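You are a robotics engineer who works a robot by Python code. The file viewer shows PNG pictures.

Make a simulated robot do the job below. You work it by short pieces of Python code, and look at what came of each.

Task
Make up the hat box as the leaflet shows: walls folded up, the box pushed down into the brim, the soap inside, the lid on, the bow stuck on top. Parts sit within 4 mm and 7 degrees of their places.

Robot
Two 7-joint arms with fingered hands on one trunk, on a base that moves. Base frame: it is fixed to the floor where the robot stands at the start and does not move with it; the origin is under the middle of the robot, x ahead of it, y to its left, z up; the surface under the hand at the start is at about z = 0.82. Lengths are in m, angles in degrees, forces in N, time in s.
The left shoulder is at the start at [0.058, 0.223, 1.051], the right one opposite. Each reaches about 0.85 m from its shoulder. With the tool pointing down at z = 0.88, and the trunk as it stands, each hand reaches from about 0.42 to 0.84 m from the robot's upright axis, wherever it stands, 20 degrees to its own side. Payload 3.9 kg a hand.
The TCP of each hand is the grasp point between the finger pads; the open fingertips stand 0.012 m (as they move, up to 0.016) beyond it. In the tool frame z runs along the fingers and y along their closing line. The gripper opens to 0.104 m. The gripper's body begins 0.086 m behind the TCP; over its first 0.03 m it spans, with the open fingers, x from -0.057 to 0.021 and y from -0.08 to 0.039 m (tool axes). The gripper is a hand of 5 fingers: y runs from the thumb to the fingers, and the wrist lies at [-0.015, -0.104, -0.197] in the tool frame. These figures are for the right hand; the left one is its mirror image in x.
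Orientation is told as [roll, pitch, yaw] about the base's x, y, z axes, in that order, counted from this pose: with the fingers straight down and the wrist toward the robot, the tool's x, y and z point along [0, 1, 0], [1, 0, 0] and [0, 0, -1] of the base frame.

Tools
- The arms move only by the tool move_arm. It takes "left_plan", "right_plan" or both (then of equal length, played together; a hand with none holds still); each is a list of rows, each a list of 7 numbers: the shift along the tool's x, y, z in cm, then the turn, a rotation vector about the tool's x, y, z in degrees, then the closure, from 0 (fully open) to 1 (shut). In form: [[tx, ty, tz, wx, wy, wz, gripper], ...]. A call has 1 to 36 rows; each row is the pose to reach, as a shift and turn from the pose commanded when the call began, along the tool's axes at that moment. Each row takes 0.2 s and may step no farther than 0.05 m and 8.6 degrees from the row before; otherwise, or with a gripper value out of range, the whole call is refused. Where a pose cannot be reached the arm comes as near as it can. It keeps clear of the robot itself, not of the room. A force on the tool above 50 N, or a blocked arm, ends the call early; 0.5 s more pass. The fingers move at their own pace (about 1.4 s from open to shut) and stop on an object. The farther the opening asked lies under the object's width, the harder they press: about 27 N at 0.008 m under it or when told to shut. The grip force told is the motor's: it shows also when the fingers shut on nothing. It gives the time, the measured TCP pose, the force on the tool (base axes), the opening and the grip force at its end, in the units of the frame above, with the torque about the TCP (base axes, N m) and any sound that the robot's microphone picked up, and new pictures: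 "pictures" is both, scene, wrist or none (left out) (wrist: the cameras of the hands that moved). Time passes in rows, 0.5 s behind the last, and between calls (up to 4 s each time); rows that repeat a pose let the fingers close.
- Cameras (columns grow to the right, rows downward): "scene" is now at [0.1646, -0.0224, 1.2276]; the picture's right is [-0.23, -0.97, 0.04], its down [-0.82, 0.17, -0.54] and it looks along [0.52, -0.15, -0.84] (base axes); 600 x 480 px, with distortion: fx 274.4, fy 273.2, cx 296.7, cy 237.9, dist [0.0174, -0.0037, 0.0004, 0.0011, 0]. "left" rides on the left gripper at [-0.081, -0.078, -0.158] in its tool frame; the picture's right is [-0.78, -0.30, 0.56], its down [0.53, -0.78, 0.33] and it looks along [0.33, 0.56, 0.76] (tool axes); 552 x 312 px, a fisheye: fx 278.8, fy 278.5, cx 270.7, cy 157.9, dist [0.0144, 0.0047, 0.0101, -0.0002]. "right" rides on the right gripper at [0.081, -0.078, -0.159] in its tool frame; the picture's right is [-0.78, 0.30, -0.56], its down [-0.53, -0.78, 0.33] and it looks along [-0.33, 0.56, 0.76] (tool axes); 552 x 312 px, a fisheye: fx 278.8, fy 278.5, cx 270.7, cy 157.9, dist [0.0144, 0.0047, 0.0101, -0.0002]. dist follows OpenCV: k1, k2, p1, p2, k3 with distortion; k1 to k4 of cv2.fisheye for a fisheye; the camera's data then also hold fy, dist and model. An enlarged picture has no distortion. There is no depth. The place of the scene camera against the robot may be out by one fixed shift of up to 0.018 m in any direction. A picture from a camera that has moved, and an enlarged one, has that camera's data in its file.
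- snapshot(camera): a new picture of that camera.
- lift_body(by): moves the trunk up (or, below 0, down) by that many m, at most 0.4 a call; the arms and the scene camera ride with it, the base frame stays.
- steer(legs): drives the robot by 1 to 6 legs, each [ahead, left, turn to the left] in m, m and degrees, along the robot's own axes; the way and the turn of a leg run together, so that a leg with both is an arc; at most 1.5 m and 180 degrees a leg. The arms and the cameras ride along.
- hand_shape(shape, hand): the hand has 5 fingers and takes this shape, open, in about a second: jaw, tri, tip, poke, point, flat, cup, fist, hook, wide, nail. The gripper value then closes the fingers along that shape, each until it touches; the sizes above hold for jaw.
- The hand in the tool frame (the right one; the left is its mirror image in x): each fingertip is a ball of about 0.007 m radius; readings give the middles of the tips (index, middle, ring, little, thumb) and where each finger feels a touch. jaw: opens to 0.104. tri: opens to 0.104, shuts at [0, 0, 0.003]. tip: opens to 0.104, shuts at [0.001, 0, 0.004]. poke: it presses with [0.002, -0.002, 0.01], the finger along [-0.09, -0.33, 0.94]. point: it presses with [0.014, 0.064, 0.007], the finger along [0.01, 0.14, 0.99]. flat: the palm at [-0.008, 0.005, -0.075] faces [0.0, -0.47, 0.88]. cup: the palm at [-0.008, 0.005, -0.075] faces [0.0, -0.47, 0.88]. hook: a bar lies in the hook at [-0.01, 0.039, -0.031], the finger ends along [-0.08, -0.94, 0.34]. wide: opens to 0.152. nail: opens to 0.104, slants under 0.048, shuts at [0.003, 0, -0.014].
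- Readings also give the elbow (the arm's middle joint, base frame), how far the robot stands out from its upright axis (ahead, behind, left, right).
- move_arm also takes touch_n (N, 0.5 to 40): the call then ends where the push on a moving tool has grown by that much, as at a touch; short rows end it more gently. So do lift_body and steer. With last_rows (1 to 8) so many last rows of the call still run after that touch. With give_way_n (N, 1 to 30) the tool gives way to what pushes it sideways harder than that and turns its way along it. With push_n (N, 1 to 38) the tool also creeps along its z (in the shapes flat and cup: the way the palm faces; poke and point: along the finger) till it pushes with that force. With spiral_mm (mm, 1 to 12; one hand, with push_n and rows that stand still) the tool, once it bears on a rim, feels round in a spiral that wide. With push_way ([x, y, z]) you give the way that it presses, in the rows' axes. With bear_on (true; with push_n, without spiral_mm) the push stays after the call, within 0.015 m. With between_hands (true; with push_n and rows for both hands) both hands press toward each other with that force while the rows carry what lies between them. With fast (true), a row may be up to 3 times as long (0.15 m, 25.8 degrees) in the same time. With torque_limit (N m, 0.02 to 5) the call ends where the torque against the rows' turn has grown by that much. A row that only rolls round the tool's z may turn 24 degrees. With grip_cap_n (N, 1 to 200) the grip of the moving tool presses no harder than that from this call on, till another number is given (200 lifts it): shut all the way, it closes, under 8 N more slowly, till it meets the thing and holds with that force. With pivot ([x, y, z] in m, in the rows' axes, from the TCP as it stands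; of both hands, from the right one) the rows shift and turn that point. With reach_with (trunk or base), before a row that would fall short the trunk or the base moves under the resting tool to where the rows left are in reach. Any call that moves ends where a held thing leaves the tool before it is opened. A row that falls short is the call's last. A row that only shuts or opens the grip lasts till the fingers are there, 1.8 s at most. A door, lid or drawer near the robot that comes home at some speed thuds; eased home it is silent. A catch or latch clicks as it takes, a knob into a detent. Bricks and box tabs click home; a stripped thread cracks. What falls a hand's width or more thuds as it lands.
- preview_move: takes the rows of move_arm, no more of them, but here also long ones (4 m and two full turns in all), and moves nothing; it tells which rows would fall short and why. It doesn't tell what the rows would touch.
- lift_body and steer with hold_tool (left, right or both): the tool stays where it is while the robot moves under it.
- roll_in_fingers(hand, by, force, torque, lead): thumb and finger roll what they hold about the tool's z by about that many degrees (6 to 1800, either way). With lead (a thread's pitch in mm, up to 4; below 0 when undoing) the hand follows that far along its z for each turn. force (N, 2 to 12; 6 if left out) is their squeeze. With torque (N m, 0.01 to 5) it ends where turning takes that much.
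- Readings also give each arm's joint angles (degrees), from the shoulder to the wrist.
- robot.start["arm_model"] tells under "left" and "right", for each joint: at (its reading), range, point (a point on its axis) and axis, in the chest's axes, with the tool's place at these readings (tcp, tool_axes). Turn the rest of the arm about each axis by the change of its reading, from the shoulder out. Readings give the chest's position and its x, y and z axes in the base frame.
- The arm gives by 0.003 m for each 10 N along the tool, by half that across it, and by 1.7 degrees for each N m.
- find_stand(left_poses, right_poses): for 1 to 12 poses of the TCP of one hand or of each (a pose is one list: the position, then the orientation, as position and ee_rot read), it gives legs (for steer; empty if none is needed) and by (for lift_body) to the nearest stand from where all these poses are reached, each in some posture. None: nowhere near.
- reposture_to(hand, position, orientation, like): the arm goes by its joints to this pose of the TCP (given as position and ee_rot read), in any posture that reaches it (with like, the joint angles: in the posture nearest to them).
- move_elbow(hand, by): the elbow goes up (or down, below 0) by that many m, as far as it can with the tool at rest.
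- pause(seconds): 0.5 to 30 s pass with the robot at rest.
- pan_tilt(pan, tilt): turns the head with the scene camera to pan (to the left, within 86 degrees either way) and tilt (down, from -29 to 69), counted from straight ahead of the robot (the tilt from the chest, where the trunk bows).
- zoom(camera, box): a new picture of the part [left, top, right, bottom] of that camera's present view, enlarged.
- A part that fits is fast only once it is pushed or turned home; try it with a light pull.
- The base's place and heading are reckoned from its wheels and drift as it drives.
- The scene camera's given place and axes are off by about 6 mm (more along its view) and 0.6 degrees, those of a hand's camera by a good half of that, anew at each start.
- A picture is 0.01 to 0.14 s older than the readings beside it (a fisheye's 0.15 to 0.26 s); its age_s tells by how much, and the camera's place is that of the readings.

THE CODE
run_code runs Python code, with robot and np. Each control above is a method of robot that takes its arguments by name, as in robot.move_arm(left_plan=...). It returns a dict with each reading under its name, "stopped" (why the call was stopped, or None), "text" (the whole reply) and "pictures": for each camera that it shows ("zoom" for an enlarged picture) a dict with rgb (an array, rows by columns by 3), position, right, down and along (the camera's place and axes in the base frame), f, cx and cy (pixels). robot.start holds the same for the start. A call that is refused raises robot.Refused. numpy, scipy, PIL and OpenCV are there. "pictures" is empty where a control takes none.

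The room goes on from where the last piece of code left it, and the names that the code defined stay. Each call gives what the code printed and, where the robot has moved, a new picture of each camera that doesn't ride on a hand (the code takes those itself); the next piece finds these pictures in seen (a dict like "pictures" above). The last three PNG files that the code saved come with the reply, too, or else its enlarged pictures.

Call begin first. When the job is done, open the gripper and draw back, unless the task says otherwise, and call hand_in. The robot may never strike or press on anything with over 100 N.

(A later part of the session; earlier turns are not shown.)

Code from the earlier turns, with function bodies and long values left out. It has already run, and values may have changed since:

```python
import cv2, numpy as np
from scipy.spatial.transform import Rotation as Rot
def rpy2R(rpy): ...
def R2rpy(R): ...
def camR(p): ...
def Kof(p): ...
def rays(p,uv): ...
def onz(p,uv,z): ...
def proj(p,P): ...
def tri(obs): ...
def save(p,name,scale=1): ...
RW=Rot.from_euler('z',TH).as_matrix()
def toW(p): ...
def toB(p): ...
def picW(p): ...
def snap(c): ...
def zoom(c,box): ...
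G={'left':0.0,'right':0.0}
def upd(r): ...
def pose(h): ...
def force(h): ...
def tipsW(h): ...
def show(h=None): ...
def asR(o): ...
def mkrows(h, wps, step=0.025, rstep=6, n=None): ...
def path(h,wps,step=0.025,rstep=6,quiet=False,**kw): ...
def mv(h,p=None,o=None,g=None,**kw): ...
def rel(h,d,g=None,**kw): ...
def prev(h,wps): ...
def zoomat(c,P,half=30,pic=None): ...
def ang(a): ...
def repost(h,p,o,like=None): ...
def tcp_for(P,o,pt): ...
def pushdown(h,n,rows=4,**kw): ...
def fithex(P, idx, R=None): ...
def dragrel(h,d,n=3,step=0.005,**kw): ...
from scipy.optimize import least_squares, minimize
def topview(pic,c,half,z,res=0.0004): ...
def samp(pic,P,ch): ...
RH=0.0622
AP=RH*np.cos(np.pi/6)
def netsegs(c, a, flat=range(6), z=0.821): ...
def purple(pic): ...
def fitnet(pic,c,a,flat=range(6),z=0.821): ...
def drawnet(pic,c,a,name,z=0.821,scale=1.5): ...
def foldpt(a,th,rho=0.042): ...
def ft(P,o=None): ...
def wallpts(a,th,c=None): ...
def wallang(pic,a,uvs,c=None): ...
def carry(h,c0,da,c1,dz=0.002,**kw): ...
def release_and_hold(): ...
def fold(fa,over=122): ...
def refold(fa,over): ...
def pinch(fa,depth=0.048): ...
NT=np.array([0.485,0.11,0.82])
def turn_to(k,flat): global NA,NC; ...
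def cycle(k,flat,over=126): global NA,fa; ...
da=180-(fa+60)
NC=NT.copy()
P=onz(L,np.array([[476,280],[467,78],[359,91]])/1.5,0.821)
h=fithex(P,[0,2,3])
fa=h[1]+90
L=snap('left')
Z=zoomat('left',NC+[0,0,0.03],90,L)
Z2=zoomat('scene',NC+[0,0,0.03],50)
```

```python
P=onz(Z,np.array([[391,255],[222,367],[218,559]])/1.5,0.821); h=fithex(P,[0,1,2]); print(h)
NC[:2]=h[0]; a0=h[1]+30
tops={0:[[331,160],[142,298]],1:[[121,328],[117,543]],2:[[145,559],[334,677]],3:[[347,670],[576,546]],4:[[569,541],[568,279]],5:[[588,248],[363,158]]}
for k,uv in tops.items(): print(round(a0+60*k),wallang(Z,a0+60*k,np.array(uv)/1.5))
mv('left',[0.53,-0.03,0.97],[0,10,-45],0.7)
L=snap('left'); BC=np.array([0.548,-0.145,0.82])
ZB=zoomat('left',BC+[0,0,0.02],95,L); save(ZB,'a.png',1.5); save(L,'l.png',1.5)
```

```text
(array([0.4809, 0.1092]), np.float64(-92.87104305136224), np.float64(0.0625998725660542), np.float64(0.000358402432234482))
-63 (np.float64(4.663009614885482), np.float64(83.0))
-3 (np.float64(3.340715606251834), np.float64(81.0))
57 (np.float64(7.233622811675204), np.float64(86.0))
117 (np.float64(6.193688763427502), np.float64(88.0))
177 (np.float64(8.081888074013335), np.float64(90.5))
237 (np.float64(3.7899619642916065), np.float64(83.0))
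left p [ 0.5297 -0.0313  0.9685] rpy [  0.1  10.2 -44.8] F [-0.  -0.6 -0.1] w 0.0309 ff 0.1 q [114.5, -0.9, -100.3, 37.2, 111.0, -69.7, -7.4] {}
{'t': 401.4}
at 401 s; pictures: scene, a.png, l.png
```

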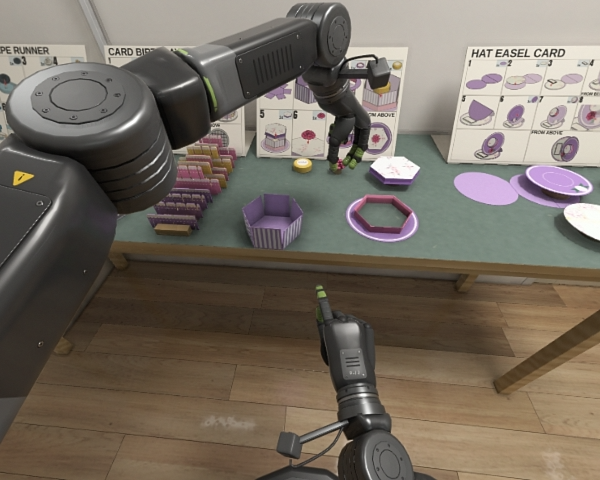

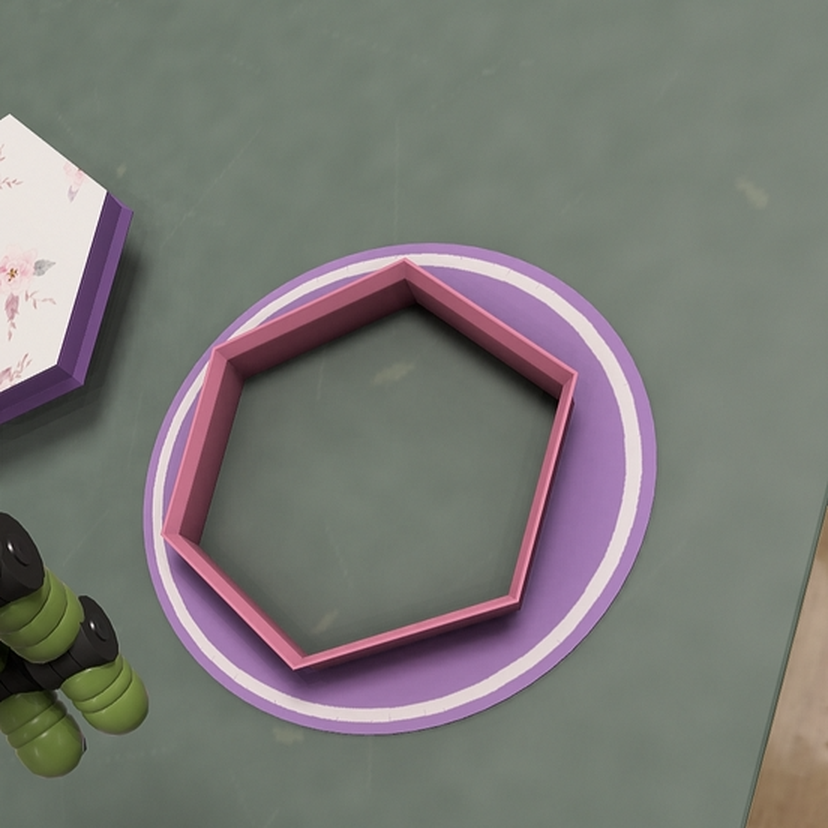

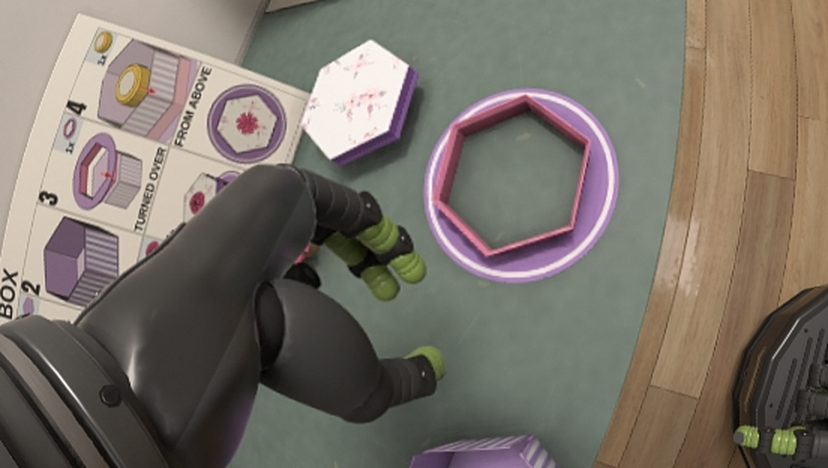

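```python
bt=np.array([[406,259],[214,349],[163,534],[296,669],[519,603],[577,373]])/1.5
for z in (0.840,0.845,0.85): print(z,fithex(onz(ZB,bt,z),range(6)))
bb=np.array([[414,303],[243,381],[201,541]])/1.5
print(fithex(onz(ZB,bb,0.82),range(3)))
dd=np.array([[143,520],[240,321],[420,243],[590,310],[657,460],[560,670],[370,735],[200,660]])/1.5
P=onz(ZB,dd,0.821); s=least_squares(lambda x:np.linalg.norm(P[:,:2]-x[:2],axis=1)-x[2],[0.55,-0.14,0.09]); print(s.x,s.fun)
```

```text
0.84 (array([ 0.5494, -0.1436]), np.float64(-89.85983642900598), np.float64(0.06888912086188448), np.float64(0.0006213193258730707))
0.845 (array([ 0.5475, -0.1421]), np.float64(-89.85983642900595), np.float64(0.06774326056810732), np.float64(0.0006109846730808135))
0.85 (array([ 0.5456, -0.1407]), np.float64(-89.85983642900598), np.float64(0.06659740027433013), np.float64(0.0006006500202884436))
(array([ 0.5502, -0.1443]), np.float64(-89.5645187467801), np.float64(0.06269718401483718), np.float64(0.0009209167020026059))
[ 0.5484 -0.1427  0.0847] [ 0.0007 -0.0004  0.0011 -0.0012 -0.0003  0.0013 -0.0002 -0.0011]
at 401 s; pictures: none, as the robot has not moved
```

```python
BC=np.array([0.549,-0.143,0.82]); BA=0.2
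mv('left',[0.50,0.22,0.98],[0,10,-50],0.7)
r=upd(robot.move_elbow(hand='left',by=-0.08)); show('left')
rel('right',[0,-0.03,0.17])
upd(robot.hand_shape(shape='tri',hand='right')); G['right']=0
wa=a0+300; oP=[0,0,wa-180]; PW=NC+ang(wa)*(AP+0.005)
prev('right',[(PW+[0,0,0.14],oP,0.7),(PW+[0,0,0.045],oP,0.7),(BC+ang(240)*AP+[0,0,0.1],[0,0,60],0.7),(BC+ang(240)*AP+[0,0,0.04],[0,0,60],0.7)])
mv('right',PW+[0,-0.02,0.14],oP,0.7)
mv('right',PW+[0,0,0.08],oP,0.7)
Rr=snap('right'); drawnet(Rr,NC,a0,'r.png')
```

```text
left p [0.5013 0.2233 0.9806] rpy [ -0.2   9.7 -50.1] F [ 0.2 -0.  -0.1] w 0.0309 ff 0.1 q [117.6, 35.7, -100.1, 61.5, 114.4, -73.4, -25.3] {}
{'t': 404.2}
left p [0.5013 0.2233 0.9806] rpy [ -0.2   9.9 -50. ] F [-0.8  0.3 -0.3] w 0.0309 ff 0.1 q [98.0, 32.8, -59.7, 61.4, 85.2, -90.7, -22.3] {}
{'t': 405.8}
right p [ 0.294 -0.04   0.902] rpy [  0.3 -51.9   9.8] F [-0.  -0.1 -0.4] w 0.0958 ff 0.0 q [20.1, 19.6, -53.4, 144.1, -42.0, -70.3, 45.1] {}
{'t': 407.5}
every row is in reach
right fingertips at the last pose, as now bent (base frame): [[0.451, -0.189, 0.856], [0.467, -0.199, 0.856], [0.465, -0.26, 0.917], [0.476, -0.264, 0.923], [0.427, -0.299, 0.857]]
right p [0.4502 0.0383 0.9612] rpy [-0.1 -0.4 57. ] F [ 0.2 -0.4 -0.3] w 0.028 ff 0.1 q [82.1, 5.7, -41.8, 78.2, 59.6, -90.9, -3.2] {}
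{'t': 411.5}
right p [0.4464 0.0611 0.8997] rpy [ 0.2  0.3 57. ] F [-0.8  0.3 -0.4] w 0.0319 ff 0.1 q [76.0, 4.6, -45.1, 78.7, 55.6, -85.8, -3.1] {}
{'t': 413.1}
at 413 s; pictures: scene, r.png
```

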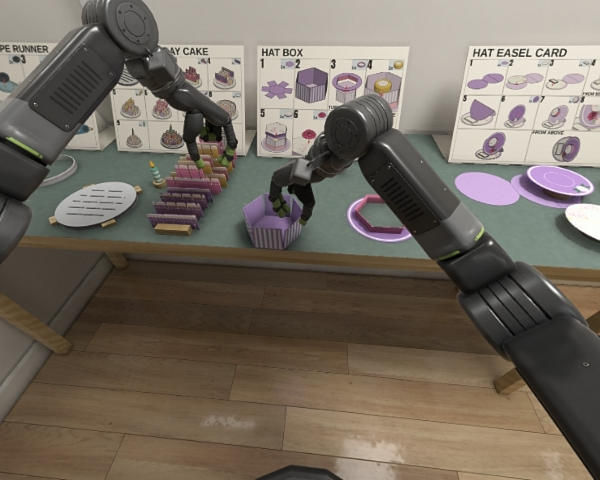

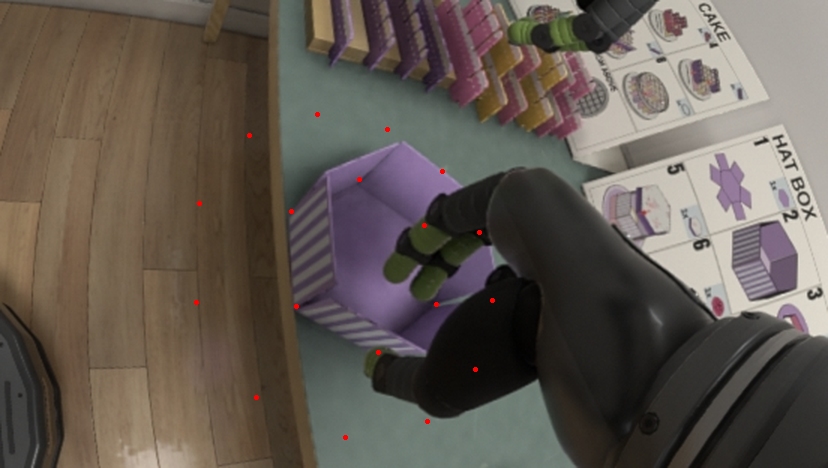

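```python
r=path('right',[(PW+[0,0,0.044],oP,0.7),(None,None,None)],step=0.008,quiet=True); print(r['stopped'],pose('right')[0]-PW)
r=path('right',[(None,None,0.85),(None,None,0.92),(None,None,1.0,4)],grip_cap_n=10); print(r['right_fingertips'])
r=rel('right',[0.012,0,0.004],step=0.004,quiet=True)
r=rel('right',[0.01,0,0.03],step=0.005)
Rr=snap('right'); save(Rr,'r.png',1.5)
L=snap('left'); Z=zoomat('left',NC+[0.02,0,0.06],90,L); save(Z,'a.png',1.5)
Z2=zoomat('scene',NC+[0.02,0,0.06],50); save(Z2,'b.png',1.2)
```

```text
None [-0.0003 -0.0009  0.0435]
right p [0.4487 0.0587 0.8633] rpy [-0.2  0.1 56.9] F [-0.1 -0.5  0.2] w 0.0033 ff 9.9 q [72.1, 5.6, -46.4, 79.1, 53.7, -82.2, -4.6] {'right_touch': [[0.0073, 0.0025, 0.003], [-0.0076, 0.0002, 0.0028], None, None, [-0.0002, 0.0012, 0.0013]]}
{'t': 417.9}
[[0.008, 0.0068, 0.0031], [-0.0079, 0.0073, 0.0036], [-0.0246, -0.0074, -0.0612], [-0.0361, -0.0075, -0.067], [-0.0003, -0.0037, 0.0015]]
right p [0.4715 0.0585 0.8976] rpy [-0.2  0.1 56.9] F [-0.3 -0.2 -0.3] w 0.0032 ff 9.9 q [77.7, 3.3, -44.6, 72.0, 55.8, -83.5, -7.5] {'right_touch': [[0.0077, 0.0019, 0.0035], [-0.0097, 0.0009, 0.0026], None, None, [0.0004, 0.001, 0.0021]]}
{'t': 420.8}
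at 421 s; pictures: scene, r.png, a.png, b.png
```

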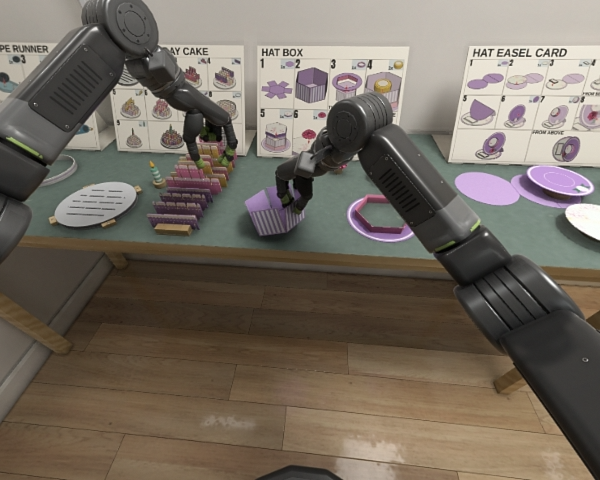

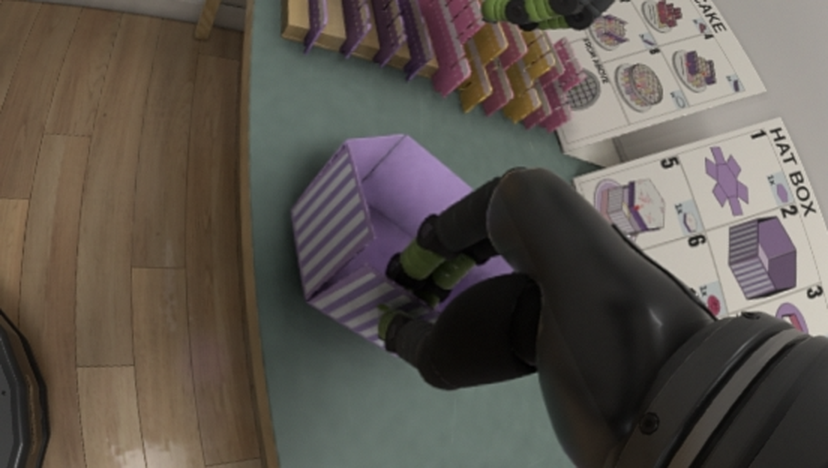

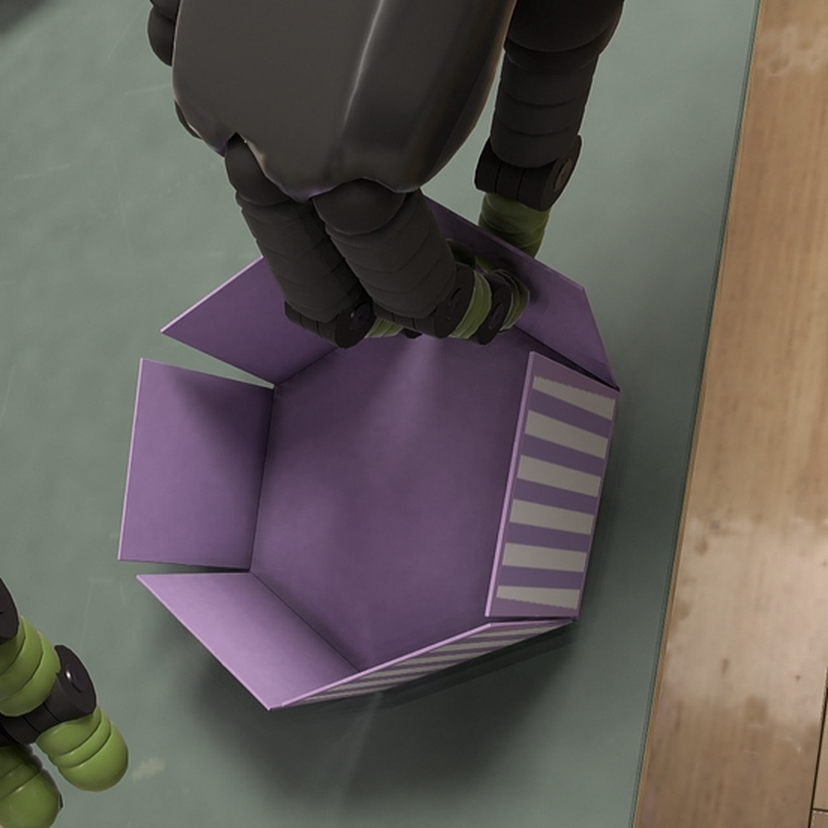

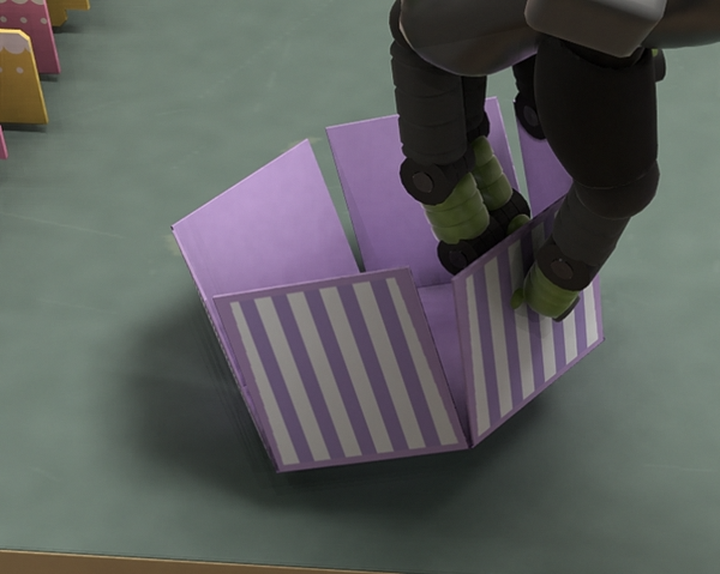

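```python
p,R=pose('right')
mv('right',[p[0],p[1],0.8655],None,step=0.005)
NC0=NC+[0.022,0,0]
NC=np.array([0.535,0.04,0.82])
carry('right',NC0,3,NC,dz=0.001)
mv('right',[*pose('right')[0][:2],0.8638],None,step=0.005)
path('right',[(None,None,0.85),(None,None,0.72,3)],quiet=True)
rel('right',[0,0,0.08],step=0.015)
L=snap('left'); Z=zoomat('left',NC+[0.0,0,0.03],80,L); save(Z,'a.png',1.5)
def standfor(lp,rp):
    f=lambda ps:[[float(x) for x in [*toB(p),*R2rpy(RW@asR(o))]] for p,o in ps]
    kw={}
    if lp: kw['left_poses']=f(lp)
    if rp: kw['right_poses']=f(rp)
    r=robot.find_stand(**kw); print(r['text']); return r
for wl in (60,120):
    lp=[(c+ang(wl)*AP+[0,0,z],[0,-4,wl-180]) for c in (NC,BC) for z in (0.045,0.10)]
    rp=[(c-ang(wl)*AP+[0,0,z],[0,-4,wl]) for c in (NC,BC) for z in (0.045,0.10)]
    standfor(lp,rp)
```

```text
right p [0.4714 0.059  0.865 ] rpy [-0.2  0.1 56.9] F [ 0.5 -0.3 -0.6] w 0.0041 ff 9.8 q [74.3, 3.8, -45.7, 72.4, 54.3, -80.7, -8.4] {'right_touch': [[0.0076, 0.0011, 0.0029], [-0.0087, 0.0013, 0.003], None, None, [-0.0002, 0.0002, 0.002]]}
{'t': 422.6}
right p [ 0.5061 -0.0134  0.8659] rpy [-0.3  0.1 60.1] F [-0.7 -0.2  0.4] w 0.0041 ff 10.0 q [75.8, 9.2, -41.6, 66.1, 60.9, -81.3, -21.9] {'right_touch': [[0.0082, 0.0009, 0.0027], [-0.0091, 0.0009, 0.0031], None, None, [-0.0005, -0.0004, 0.0022]]}
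{'t': 424.5}
right p [ 0.5055 -0.0113  0.8629] rpy [-0.3  0.1 60.1] F [ 0.6 -0.4 -0.3] w 0.0041 ff 9.7 q [76.1, 9.7, -42.9, 65.9, 61.8, -80.4, -21.7] {'right_touch': [[0.0082, 0.0007, 0.0032], [-0.0088, 0.0011, 0.0032], None, None, [0.0, 0.0005, 0.0019]]}
{'t': 425.2}
right p [ 0.5092 -0.012   0.9436] rpy [-0.3  0.1 60.1] F [ 0.5  0.6 -0.8] w 0.03 ff 0.1 q [84.8, 7.8, -40.6, 62.8, 64.0, -87.0, -20.0] {}
{'t': 429.1}
legs: [[0.225, -0.15, 0.0]]
by: 0.0
legs: [[0.225, 0.0, 0.0]]
by: 0.0
at 429 s; pictures: scene, a.png
```

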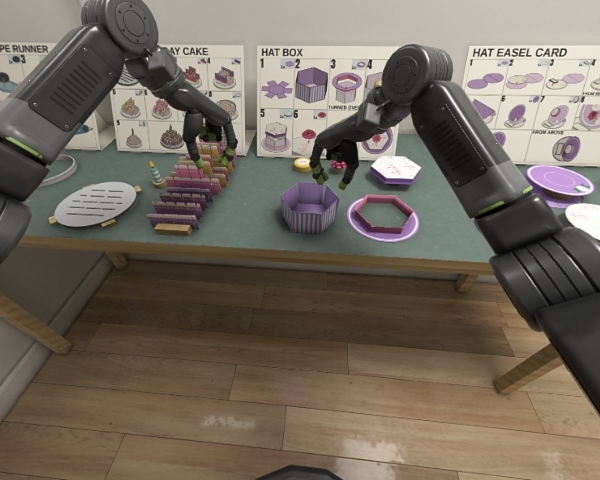

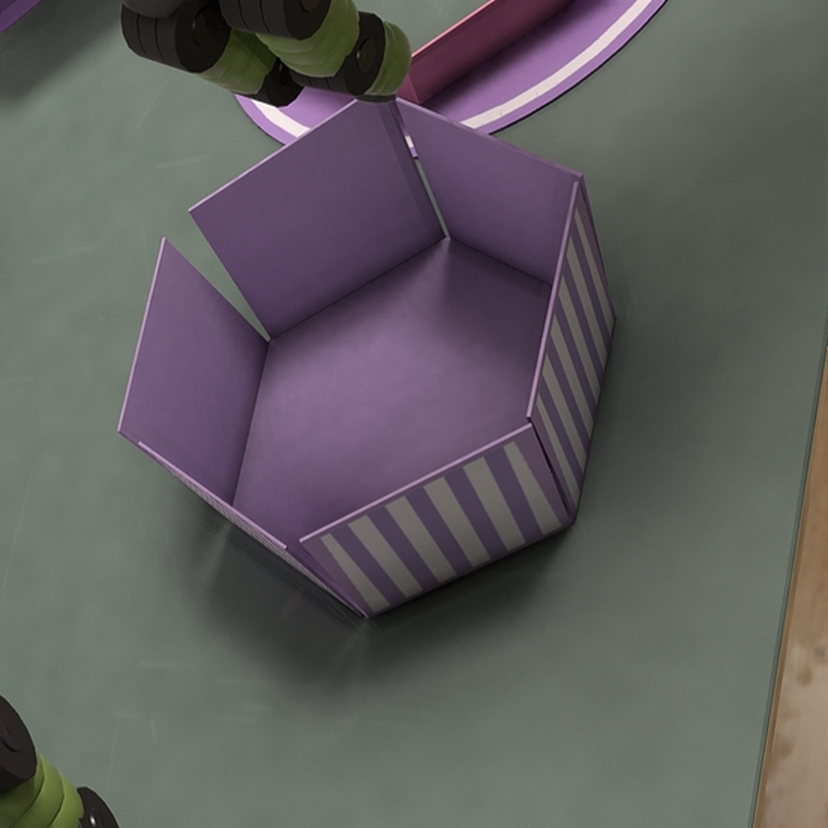

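```python
mv('right',[0.40,-0.16,1.0],[0,0,70],quiet=True)
mv('left',[0.38,0.20,1.0],[0,0,-55],quiet=True)
r=upd(robot.steer(legs=[[0.21,-0.02,0]])); show(); print(toW([*r['robot x, y, heading'][:2],0]),r['robot x, y, heading'])
r=upd(robot.pan_tilt(pan=-3,tilt=42))
wl=120
prev('left',[(NC+ang(wl)*AP+[0,0,0.12],[0,-4,wl-180],0.7),(NC+ang(wl)*AP+[0,0,0.045],[0,-4,wl-180],0.7),(BC+ang(wl)*AP+[0,0,0.045],[0,-4,wl-180],0.7)])
prev('right',[(NC-ang(wl)*AP+[0,0,0.12],[0,-4,wl],0.7),(NC-ang(wl)*AP+[0,0,0.045],[0,-4,wl],0.7),(BC-ang(wl)*AP+[0,0,0.045],[0,-4,wl],0.7)])
L=snap('left'); Rr=snap('right'); drawnet(L,NC,0,'l.png'); drawnet(Rr,NC,0,'r.png')
```

```text
left p [0.5842 0.178  0.9997] rpy [  0.    0.2 -54.9] F [0.7 0.4 0. ] w 0.0309 ff 0.0 q [89.4, 51.2, -50.8, 101.1, 94.0, -85.6, -6.0] {}
right p [ 0.6027 -0.1793  0.9977] rpy [-0.2 -0.2 69.9] F [-0.1  0.5  0.8] w 0.03 ff 0.1 q [79.7, 32.3, -31.6, 91.2, 85.3, -101.8, -20.6] {}
{'t': 435.9}
[ 0.0775 -0.0181  0.    ] [-0.0283, -0.1847, 13.7]
every row is in reach
left fingertips at the last pose, as now bent (base frame): [[0.432, -0.174, 0.863], [0.444, -0.162, 0.863], [0.433, -0.127, 0.92], [0.439, -0.118, 0.926], [0.406, -0.136, 0.861]]
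every row is in reach
right fingertips at the last pose, as now bent (base frame): [[0.475, -0.221, 0.862], [0.488, -0.209, 0.862], [0.522, -0.221, 0.919], [0.531, -0.215, 0.926], [0.512, -0.246, 0.86]]
at 437 s; pictures: scene, l.png, r.png
```

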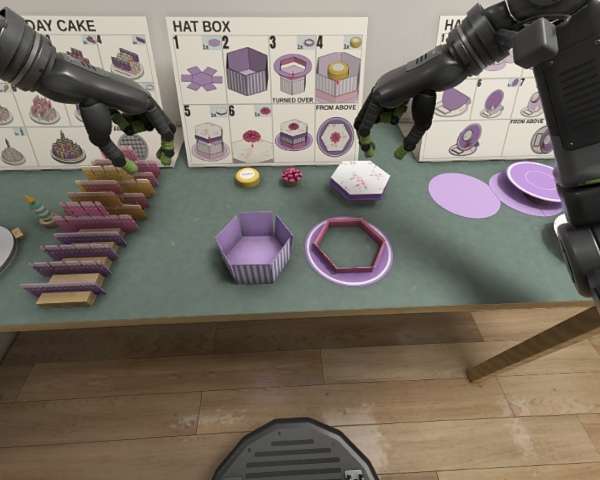

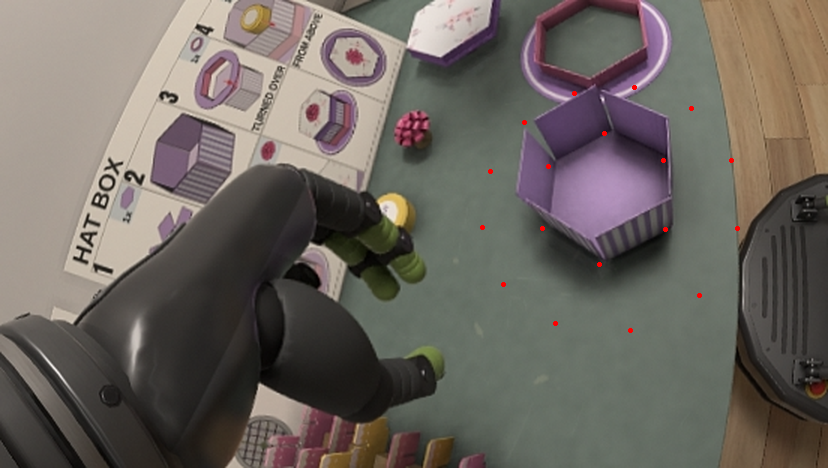

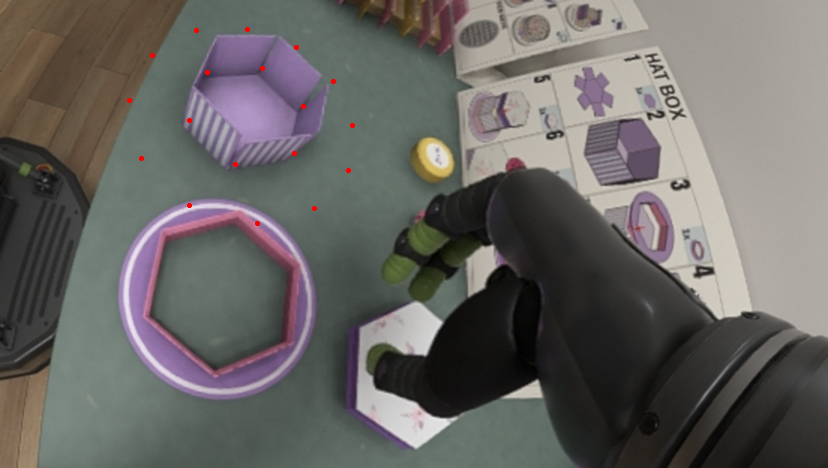

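```python
ZL=zoom('left',[335,0,460,175]); ZR=zoom('right',[70,15,230,275]); save(ZL,'a.png',1.6); save(ZR,'b.png',1.6); print(ZL['rgb'].shape,ZR['rgb'].shape)
```

```text
(552, 552, 3) (552, 552, 3)
at 437 s; pictures: a.png, b.png
```

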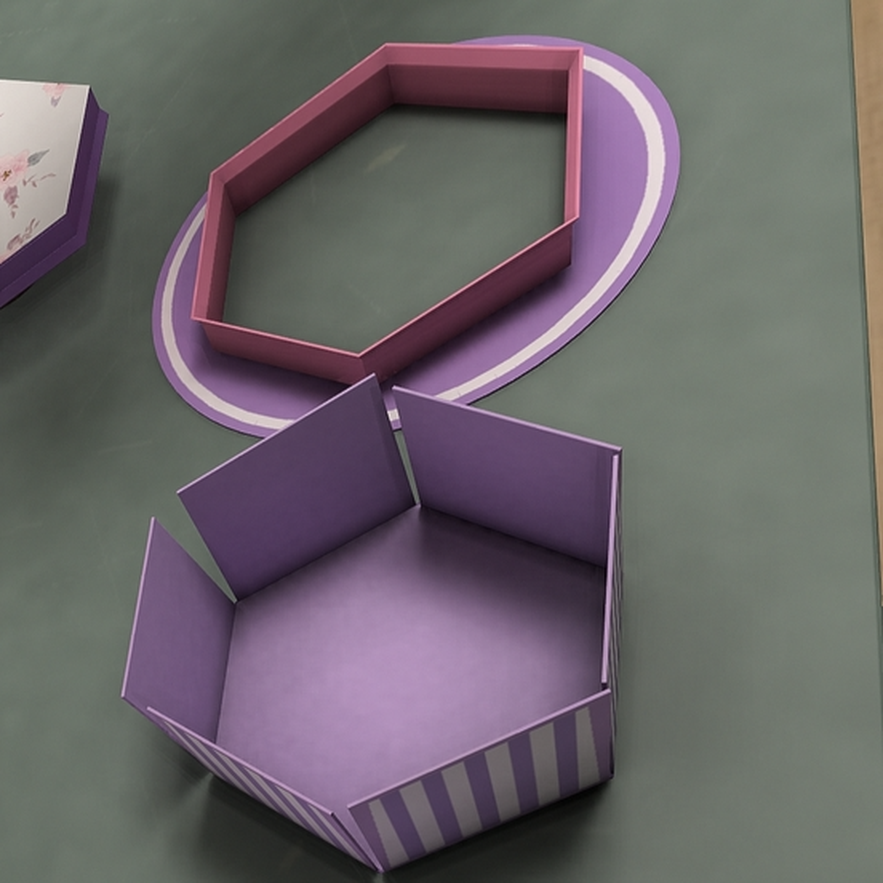

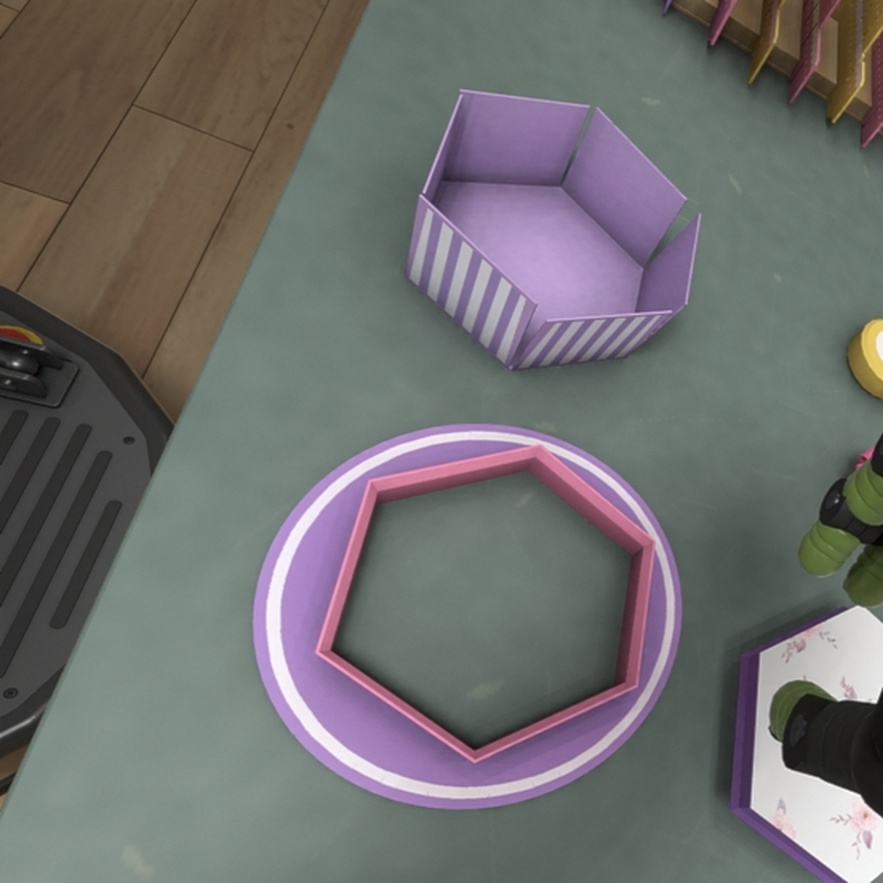

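```python
btL=np.array([[385,44],[210,174],[192,320],[359,355],[579,216],[583,47]])/1.6   # -90,-30,30,90,150,210
btR=np.array([[475,763],[637,688],[655,542],[539,445],[369,480],[316,653]])/1.6
print([ (tri([(ZL,a_),(ZR,b_)])) for a_,b_ in zip(btL,btR)])
for z in (0.842,0.845): print(z,fithex(onz(ZL,btL,z),range(6)),fithex(onz(ZR,btR,z),range(6)))
print('bottom',fithex(onz(ZL,np.array([[394,102],[237,217]])/1.6,0.82),[0,1]))
bL=np.array([[418,506],[236,601],[380,872],[613,779]])/1.6
bR=np.array([[511,369],[644,269],[563,186],[442,180],[406,276]])/1.6
print(fithex(onz(ZL,bL,0.821),[0,1,3,4]),fithex(onz(ZR,bR,0.821),[0,2,3,4,5]))
```

```text
[(array([ 0.5456, -0.2095,  0.8408]), [0.0005, 0.0005]), (array([ 0.6046, -0.1763,  0.8395]), [0.0001, 0.0001]), (array([ 0.6047, -0.1083,  0.838 ]), [0.0003, 0.0003]), (array([ 0.5454, -0.0746,  0.8389]), [0.0006, 0.0006]), (array([ 0.4865, -0.1082,  0.8396]), [0.0012, 0.0012]), (array([ 0.4866, -0.1757,  0.8406]), [0.0012, 0.0012])]
0.842 (array([ 0.5443, -0.1396]), np.float64(-89.54906640449215), np.float64(0.06814464141778859), np.float64(0.0007875626018591038)) (array([ 0.5457, -0.1428]), np.float64(-90.11856917757478), np.float64(0.06682448564600554), np.float64(0.00040402561110443433))
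0.845 (array([ 0.5436, -0.1364]), np.float64(-89.54906640449218), np.float64(0.0674956448328573), np.float64(0.0007800620056509123)) (array([ 0.5453, -0.1436]), np.float64(-90.11856917757473), np.float64(0.06618317580295366), np.float64(0.000400148206007573))
bottom (array([ 0.5433, -0.1408]), np.float64(-88.79565192444146), np.float64(0.06352420648437439), np.float64(1.7772239894833365e-16))
(array([0.5283, 0.0369]), np.float64(-91.77397175862153), np.float64(0.062294039601552435), np.float64(0.0008023241743041617)) (array([0.5313, 0.0306]), np.float64(-91.86858517479384), np.float64(0.06118848676938802), np.float64(0.0007997956971569003))
at 437 s; pictures: none, as the robot has not moved
```

```python
NC=np.array([0.530,0.034,0.82]); NA=-1.8; BC=np.array([0.5452,-0.1418,0.82]); BA=0.2
def path2(wl,wr,step=0.025,rstep=6,quiet=False,**kw):
    # same number of waypoints for both hands
    pl,Rl=pose('left');pr,Rr_=pose('right'); A=[];B=[]
    for a_,b_ in zip(wl,wr):
        k=1
        for (pp,Rp),w in (((pl,Rl),a_),((pr,Rr_),b_)):
            p=pp if w[0] is None else np.array(w[0]); R=Rp if w[1] is None else asR(w[1])
            k=max(k,int(np.ceil(np.linalg.norm(p-pp)/step)),int(np.ceil(np.degrees(Rot.from_matrix(Rp.T@R).magnitude())/rstep)),w[3] if len(w)>3 else 1)
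        A.append((*a_[:3],k));B.append((*b_[:3],k))
        if a_[0] is not None: pl=np.array(a_[0])
        if a_[1] is not None: Rl=asR(a_[1])
        if b_[0] is not None: pr=np.array(b_[0])
        if b_[1] is not None: Rr_=asR(b_[1])
    rl=mkrows('left',A,step,rstep); rr=mkrows('right',B,step,rstep); assert len(rl)==len(rr)<=36,(len(rl),len(rr))
    r=upd(robot.move_arm(left_plan=rl,right_plan=rr,pictures='none',**kw)); G['left']=rl[-1][6];G['right']=rr[-1][6]
    if not quiet: show()
    return r
wl=NA+120
oPL=[0,-6,wl-180-3]; oPR=[0,-6,wl+3]
PL=NC+ang(wl)*(AP+0.002); PR=NC-ang(wl)*(AP+0.005)
path2([(PL+ang(wl)*0.02+[0,0,0.12],oPL,0.77)],[(PR-ang(wl)*0.02+[0,0,0.12],oPR,0.77)],quiet=True)
path2([(PL+[0,0,0.078],oPL,0.77,4)],[(PR+[0,0,0.078],oPR,0.77,4)])
print(pose('left')[0]-PL,pose('right')[0]-PR)
L=snap('left'); Rr=snap('right'); drawnet(L,NC,NA,'l.png'); drawnet(Rr,NC,NA,'r.png')
Z2=zoomat('scene',NC+[0.01,0,0.07],70); save(Z2,'b.png',1.3)
```

```text
left p [0.5026 0.0806 0.8981] rpy [  0.1  -6.  -64.7] F [ 0.3  0.5 -0.5] w 0.0266 ff 0.0 q [72.8, 52.0, -53.6, 124.4, 83.6, -68.4, 1.8] {}
right p [ 0.558  -0.0173  0.9009] rpy [ -0.1  -6.  121. ] F [ 0.2 -0.  -0.2] w 0.0235 ff 0.0 q [77.7, 13.7, -48.4, 76.8, 99.8, -99.6, -59.9] {}
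{'t': 441.1}
[-0.001  -0.0026  0.0781] [0.0002 0.0006 0.0809]
at 441 s; pictures: scene, l.png, r.png, b.png
```

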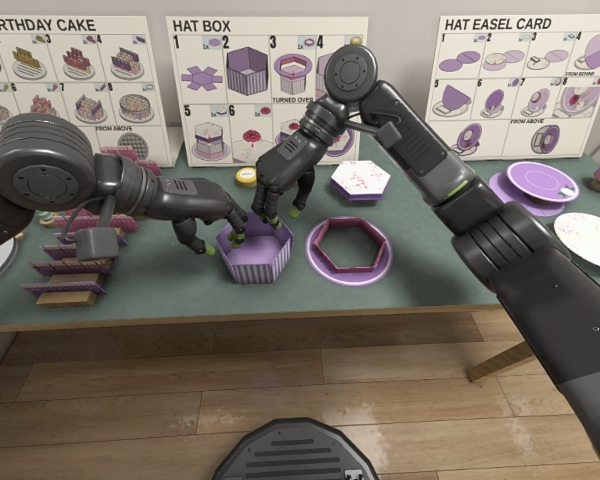

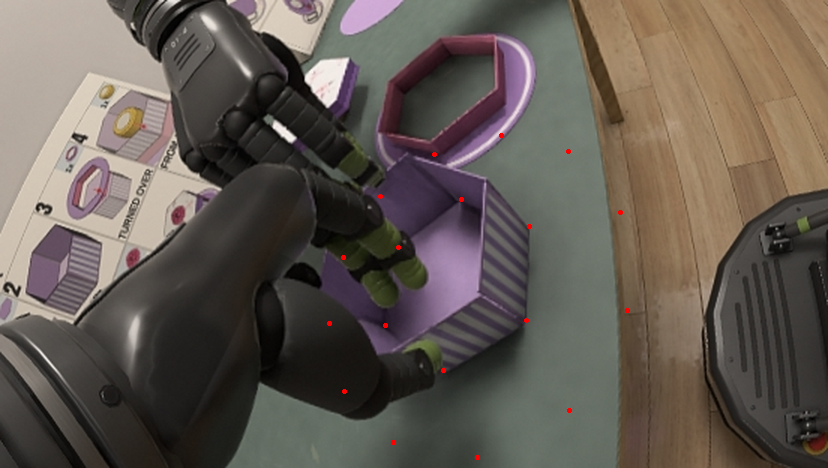

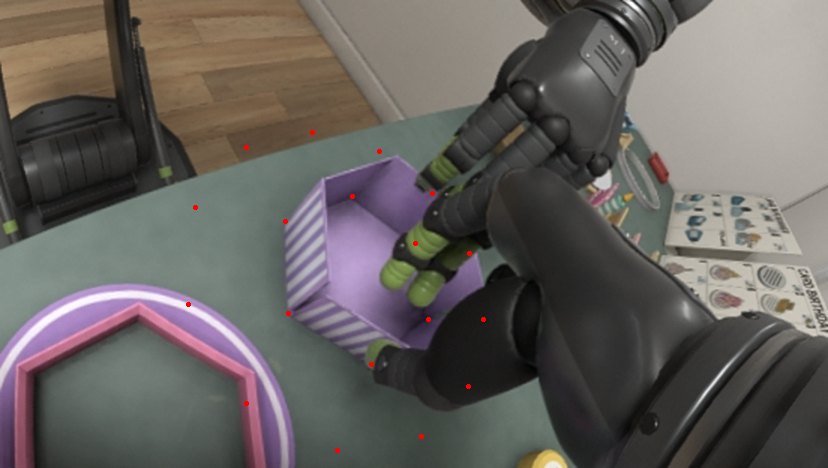

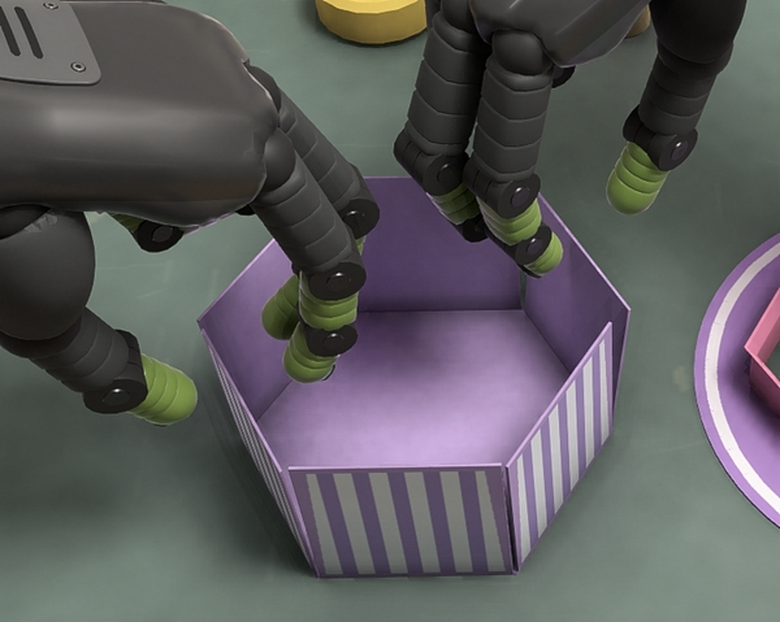

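```python
r=path2([(PL+[0,0,0.045],oPL,0.77),(None,None,None)],[(PR+[0,0,0.045],oPR,0.77),(None,None,None)],step=0.006,touch_n=3,quiet=True); print(r['stopped'],pose('left')[0]-PL,pose('right')[0]-PR)
if r['stopped'] is None:
    w=[(None,None,0.86),(None,None,0.92),(None,None,1.0,4)]
    r=path2(w,w,grip_cap_n=8)
    def rel2(d,step=0.01,**kw): return path2([(pose('left')[0]+np.array(d),None,None)],[(pose('right')[0]+np.array(d),None,None)],step=step,**kw)
    rel2([0,0,0.04],step=0.005)
L=snap('left'); Rr=snap('right'); drawnet(L,NC,NA,'l.png',z=0.861); drawnet(Rr,NC,NA,'r.png',z=0.861)
Z2=zoomat('scene',NC+[0.01,0,0.07],70); save(Z2,'b.png',1.3)
```

```text
None [0.0015 0.002  0.0431] [0.0003 0.0015 0.0439]
left p [0.5052 0.0851 0.8633] rpy [ -0.   -6.  -65.2] F [ 1.2  0.3 -0.5] w 0.0038 ff 7.9 q [68.2, 52.9, -55.2, 123.8, 80.8, -64.7, -1.5] {'left_touch': [[-0.0077, 0.0019, 0.0032], [0.0098, 0.0011, 0.003], None, None, [0.0, 0.0011, 0.0016]]}
right p [ 0.5582 -0.0164  0.864 ] rpy [  0.1  -6.  121.5] F [-1.3 -0.3  0.5] w 0.0019 ff 7.9 q [74.3, 13.8, -49.7, 76.4, 97.6, -97.8, -63.3] {'right_touch': [[0.0088, 0.0036, 0.0028], [-0.0086, 0.0009, 0.0032], None, None, [0.0009, 0.0007, 0.0019]]}
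{'t': 447.1}
left p [0.505  0.0836 0.9035] rpy [ -0.   -6.  -65.2] F [0.6 1.1 0.5] w 0.002 ff 7.8 q [73.9, 52.3, -53.8, 123.5, 85.2, -68.5, 0.6] {'left_touch': [[-0.0084, 0.0013, 0.003], [0.0087, 0.0016, 0.0026], None, None, [-0.0001, -0.0007, 0.002]]}
right p [ 0.5591 -0.018   0.9026] rpy [  0.   -6.  121.5] F [ 0.1 -0.8  0.1] w 0.0023 ff 8.6 q [78.4, 13.6, -49.0, 76.1, 100.5, -99.7, -60.4] {'right_touch': [[0.0091, 0.0023, 0.0031], [-0.0081, 0.0007, 0.0029], None, None, [-0.0003, 0.0, 0.0019]]}
{'t': 449.2}
at 449 s; pictures: scene, l.png, r.png, b.png
```

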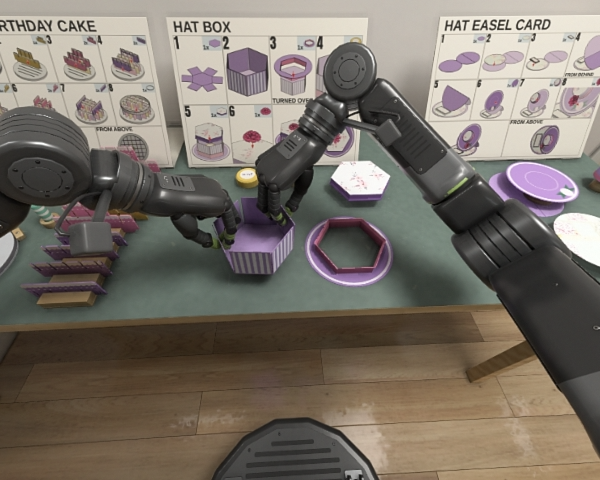

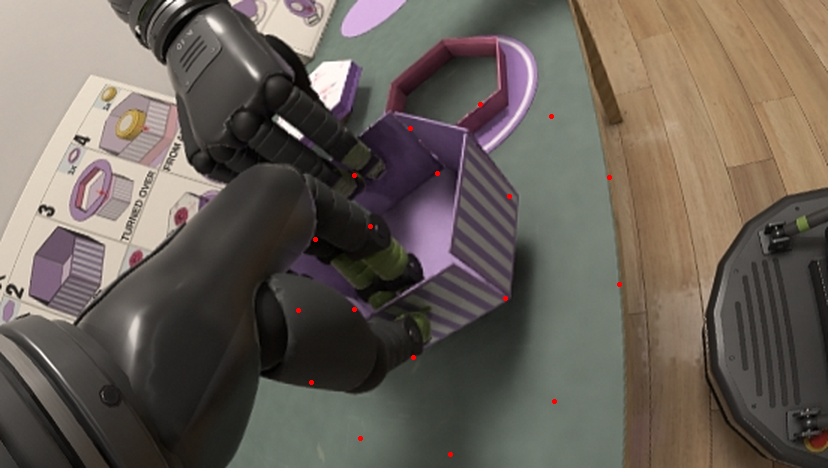

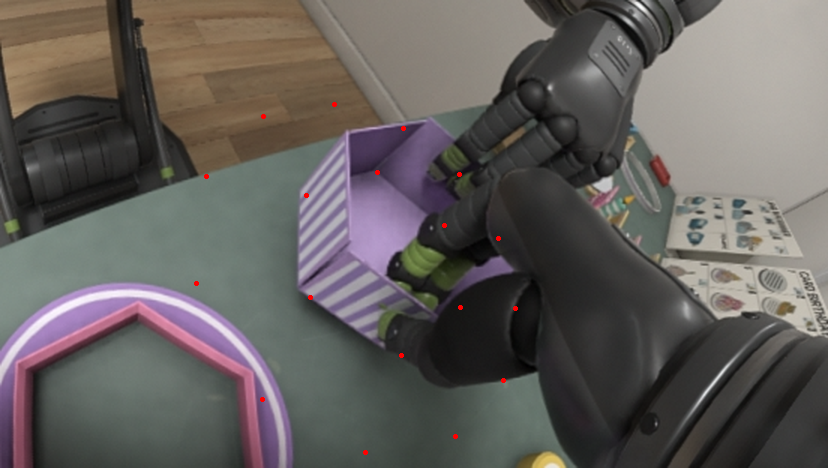

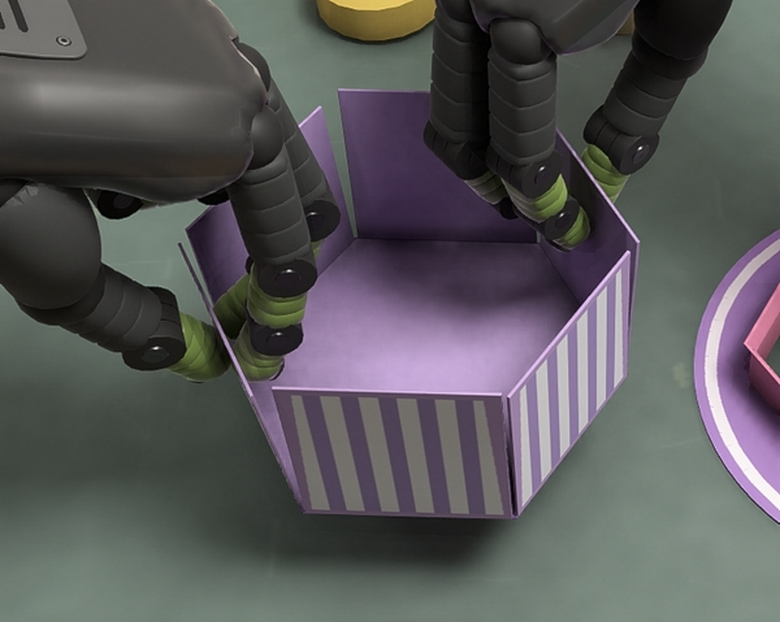

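```python
rel2([0.017,-0.172,0.0],step=0.012)
rel2([0,0,-0.009],step=0.004)
L=snap('left'); Rr=snap('right')
ZL=zoomat('left',BC+[-0.03,0,0.035],65,L); ZR=zoomat('right',BC+[-0.03,0,0.035],65,Rr); ZS=zoomat('scene',BC+[0.01,0,0.035],55)
save(ZL,'a.png',1.6); save(ZR,'b.png',1.6); save(ZS,'c.png',1.6)
```

```text
left p [ 0.5219 -0.0883  0.9055] rpy [ -0.1  -5.8 -65.3] F [0.4 0.  0.5] w 0.0017 ff 8.2 q [81.6, 22.0, -64.6, 111.0, 67.7, -71.9, 17.9] {'left_touch': [[-0.0082, 0.0017, 0.0019], [0.0082, 0.0012, 0.0023], None, None, [0.0006, 0.0003, 0.0018]]}
right p [ 0.5745 -0.1896  0.9028] rpy [ -0.   -6.1 121.5] F [-0.  -0.5  0.4] w 0.0023 ff 8.5 q [82.1, 35.6, -54.9, 75.2, 114.1, -104.4, -76.0] {'right_touch': [[0.0093, 0.0013, 0.003], [-0.0084, 0.0011, 0.003], None, None, [-0.0003, 0.001, 0.0012]]}
{'t': 453.4}
left p [ 0.5223 -0.0873  0.8953] rpy [ -0.1  -5.8 -65.2] F [ 0.1 -0.1 -0.7] w 0.0017 ff 8.3 q [80.6, 22.2, -65.1, 111.0, 66.7, -71.1, 17.6] {'left_touch': [[-0.0085, 0.0007, 0.0032], [0.0074, 0.001, 0.0029], None, None, [0.0003, 0.0001, 0.0023]]}
right p [ 0.5749 -0.1886  0.8932] rpy [ -0.   -6.1 121.5] F [ 0.6 -0.2 -0.4] w 0.0023 ff 8.5 q [81.2, 35.6, -55.0, 75.4, 113.5, -103.8, -76.7] {'right_touch': [[0.009, 0.0016, 0.0025], [-0.0082, 0.0011, 0.0032], None, None, [-0.0003, 0.0015, 0.0026]]}
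{'t': 454.3}
at 454 s; pictures: scene, a.png, b.png, c.png
```

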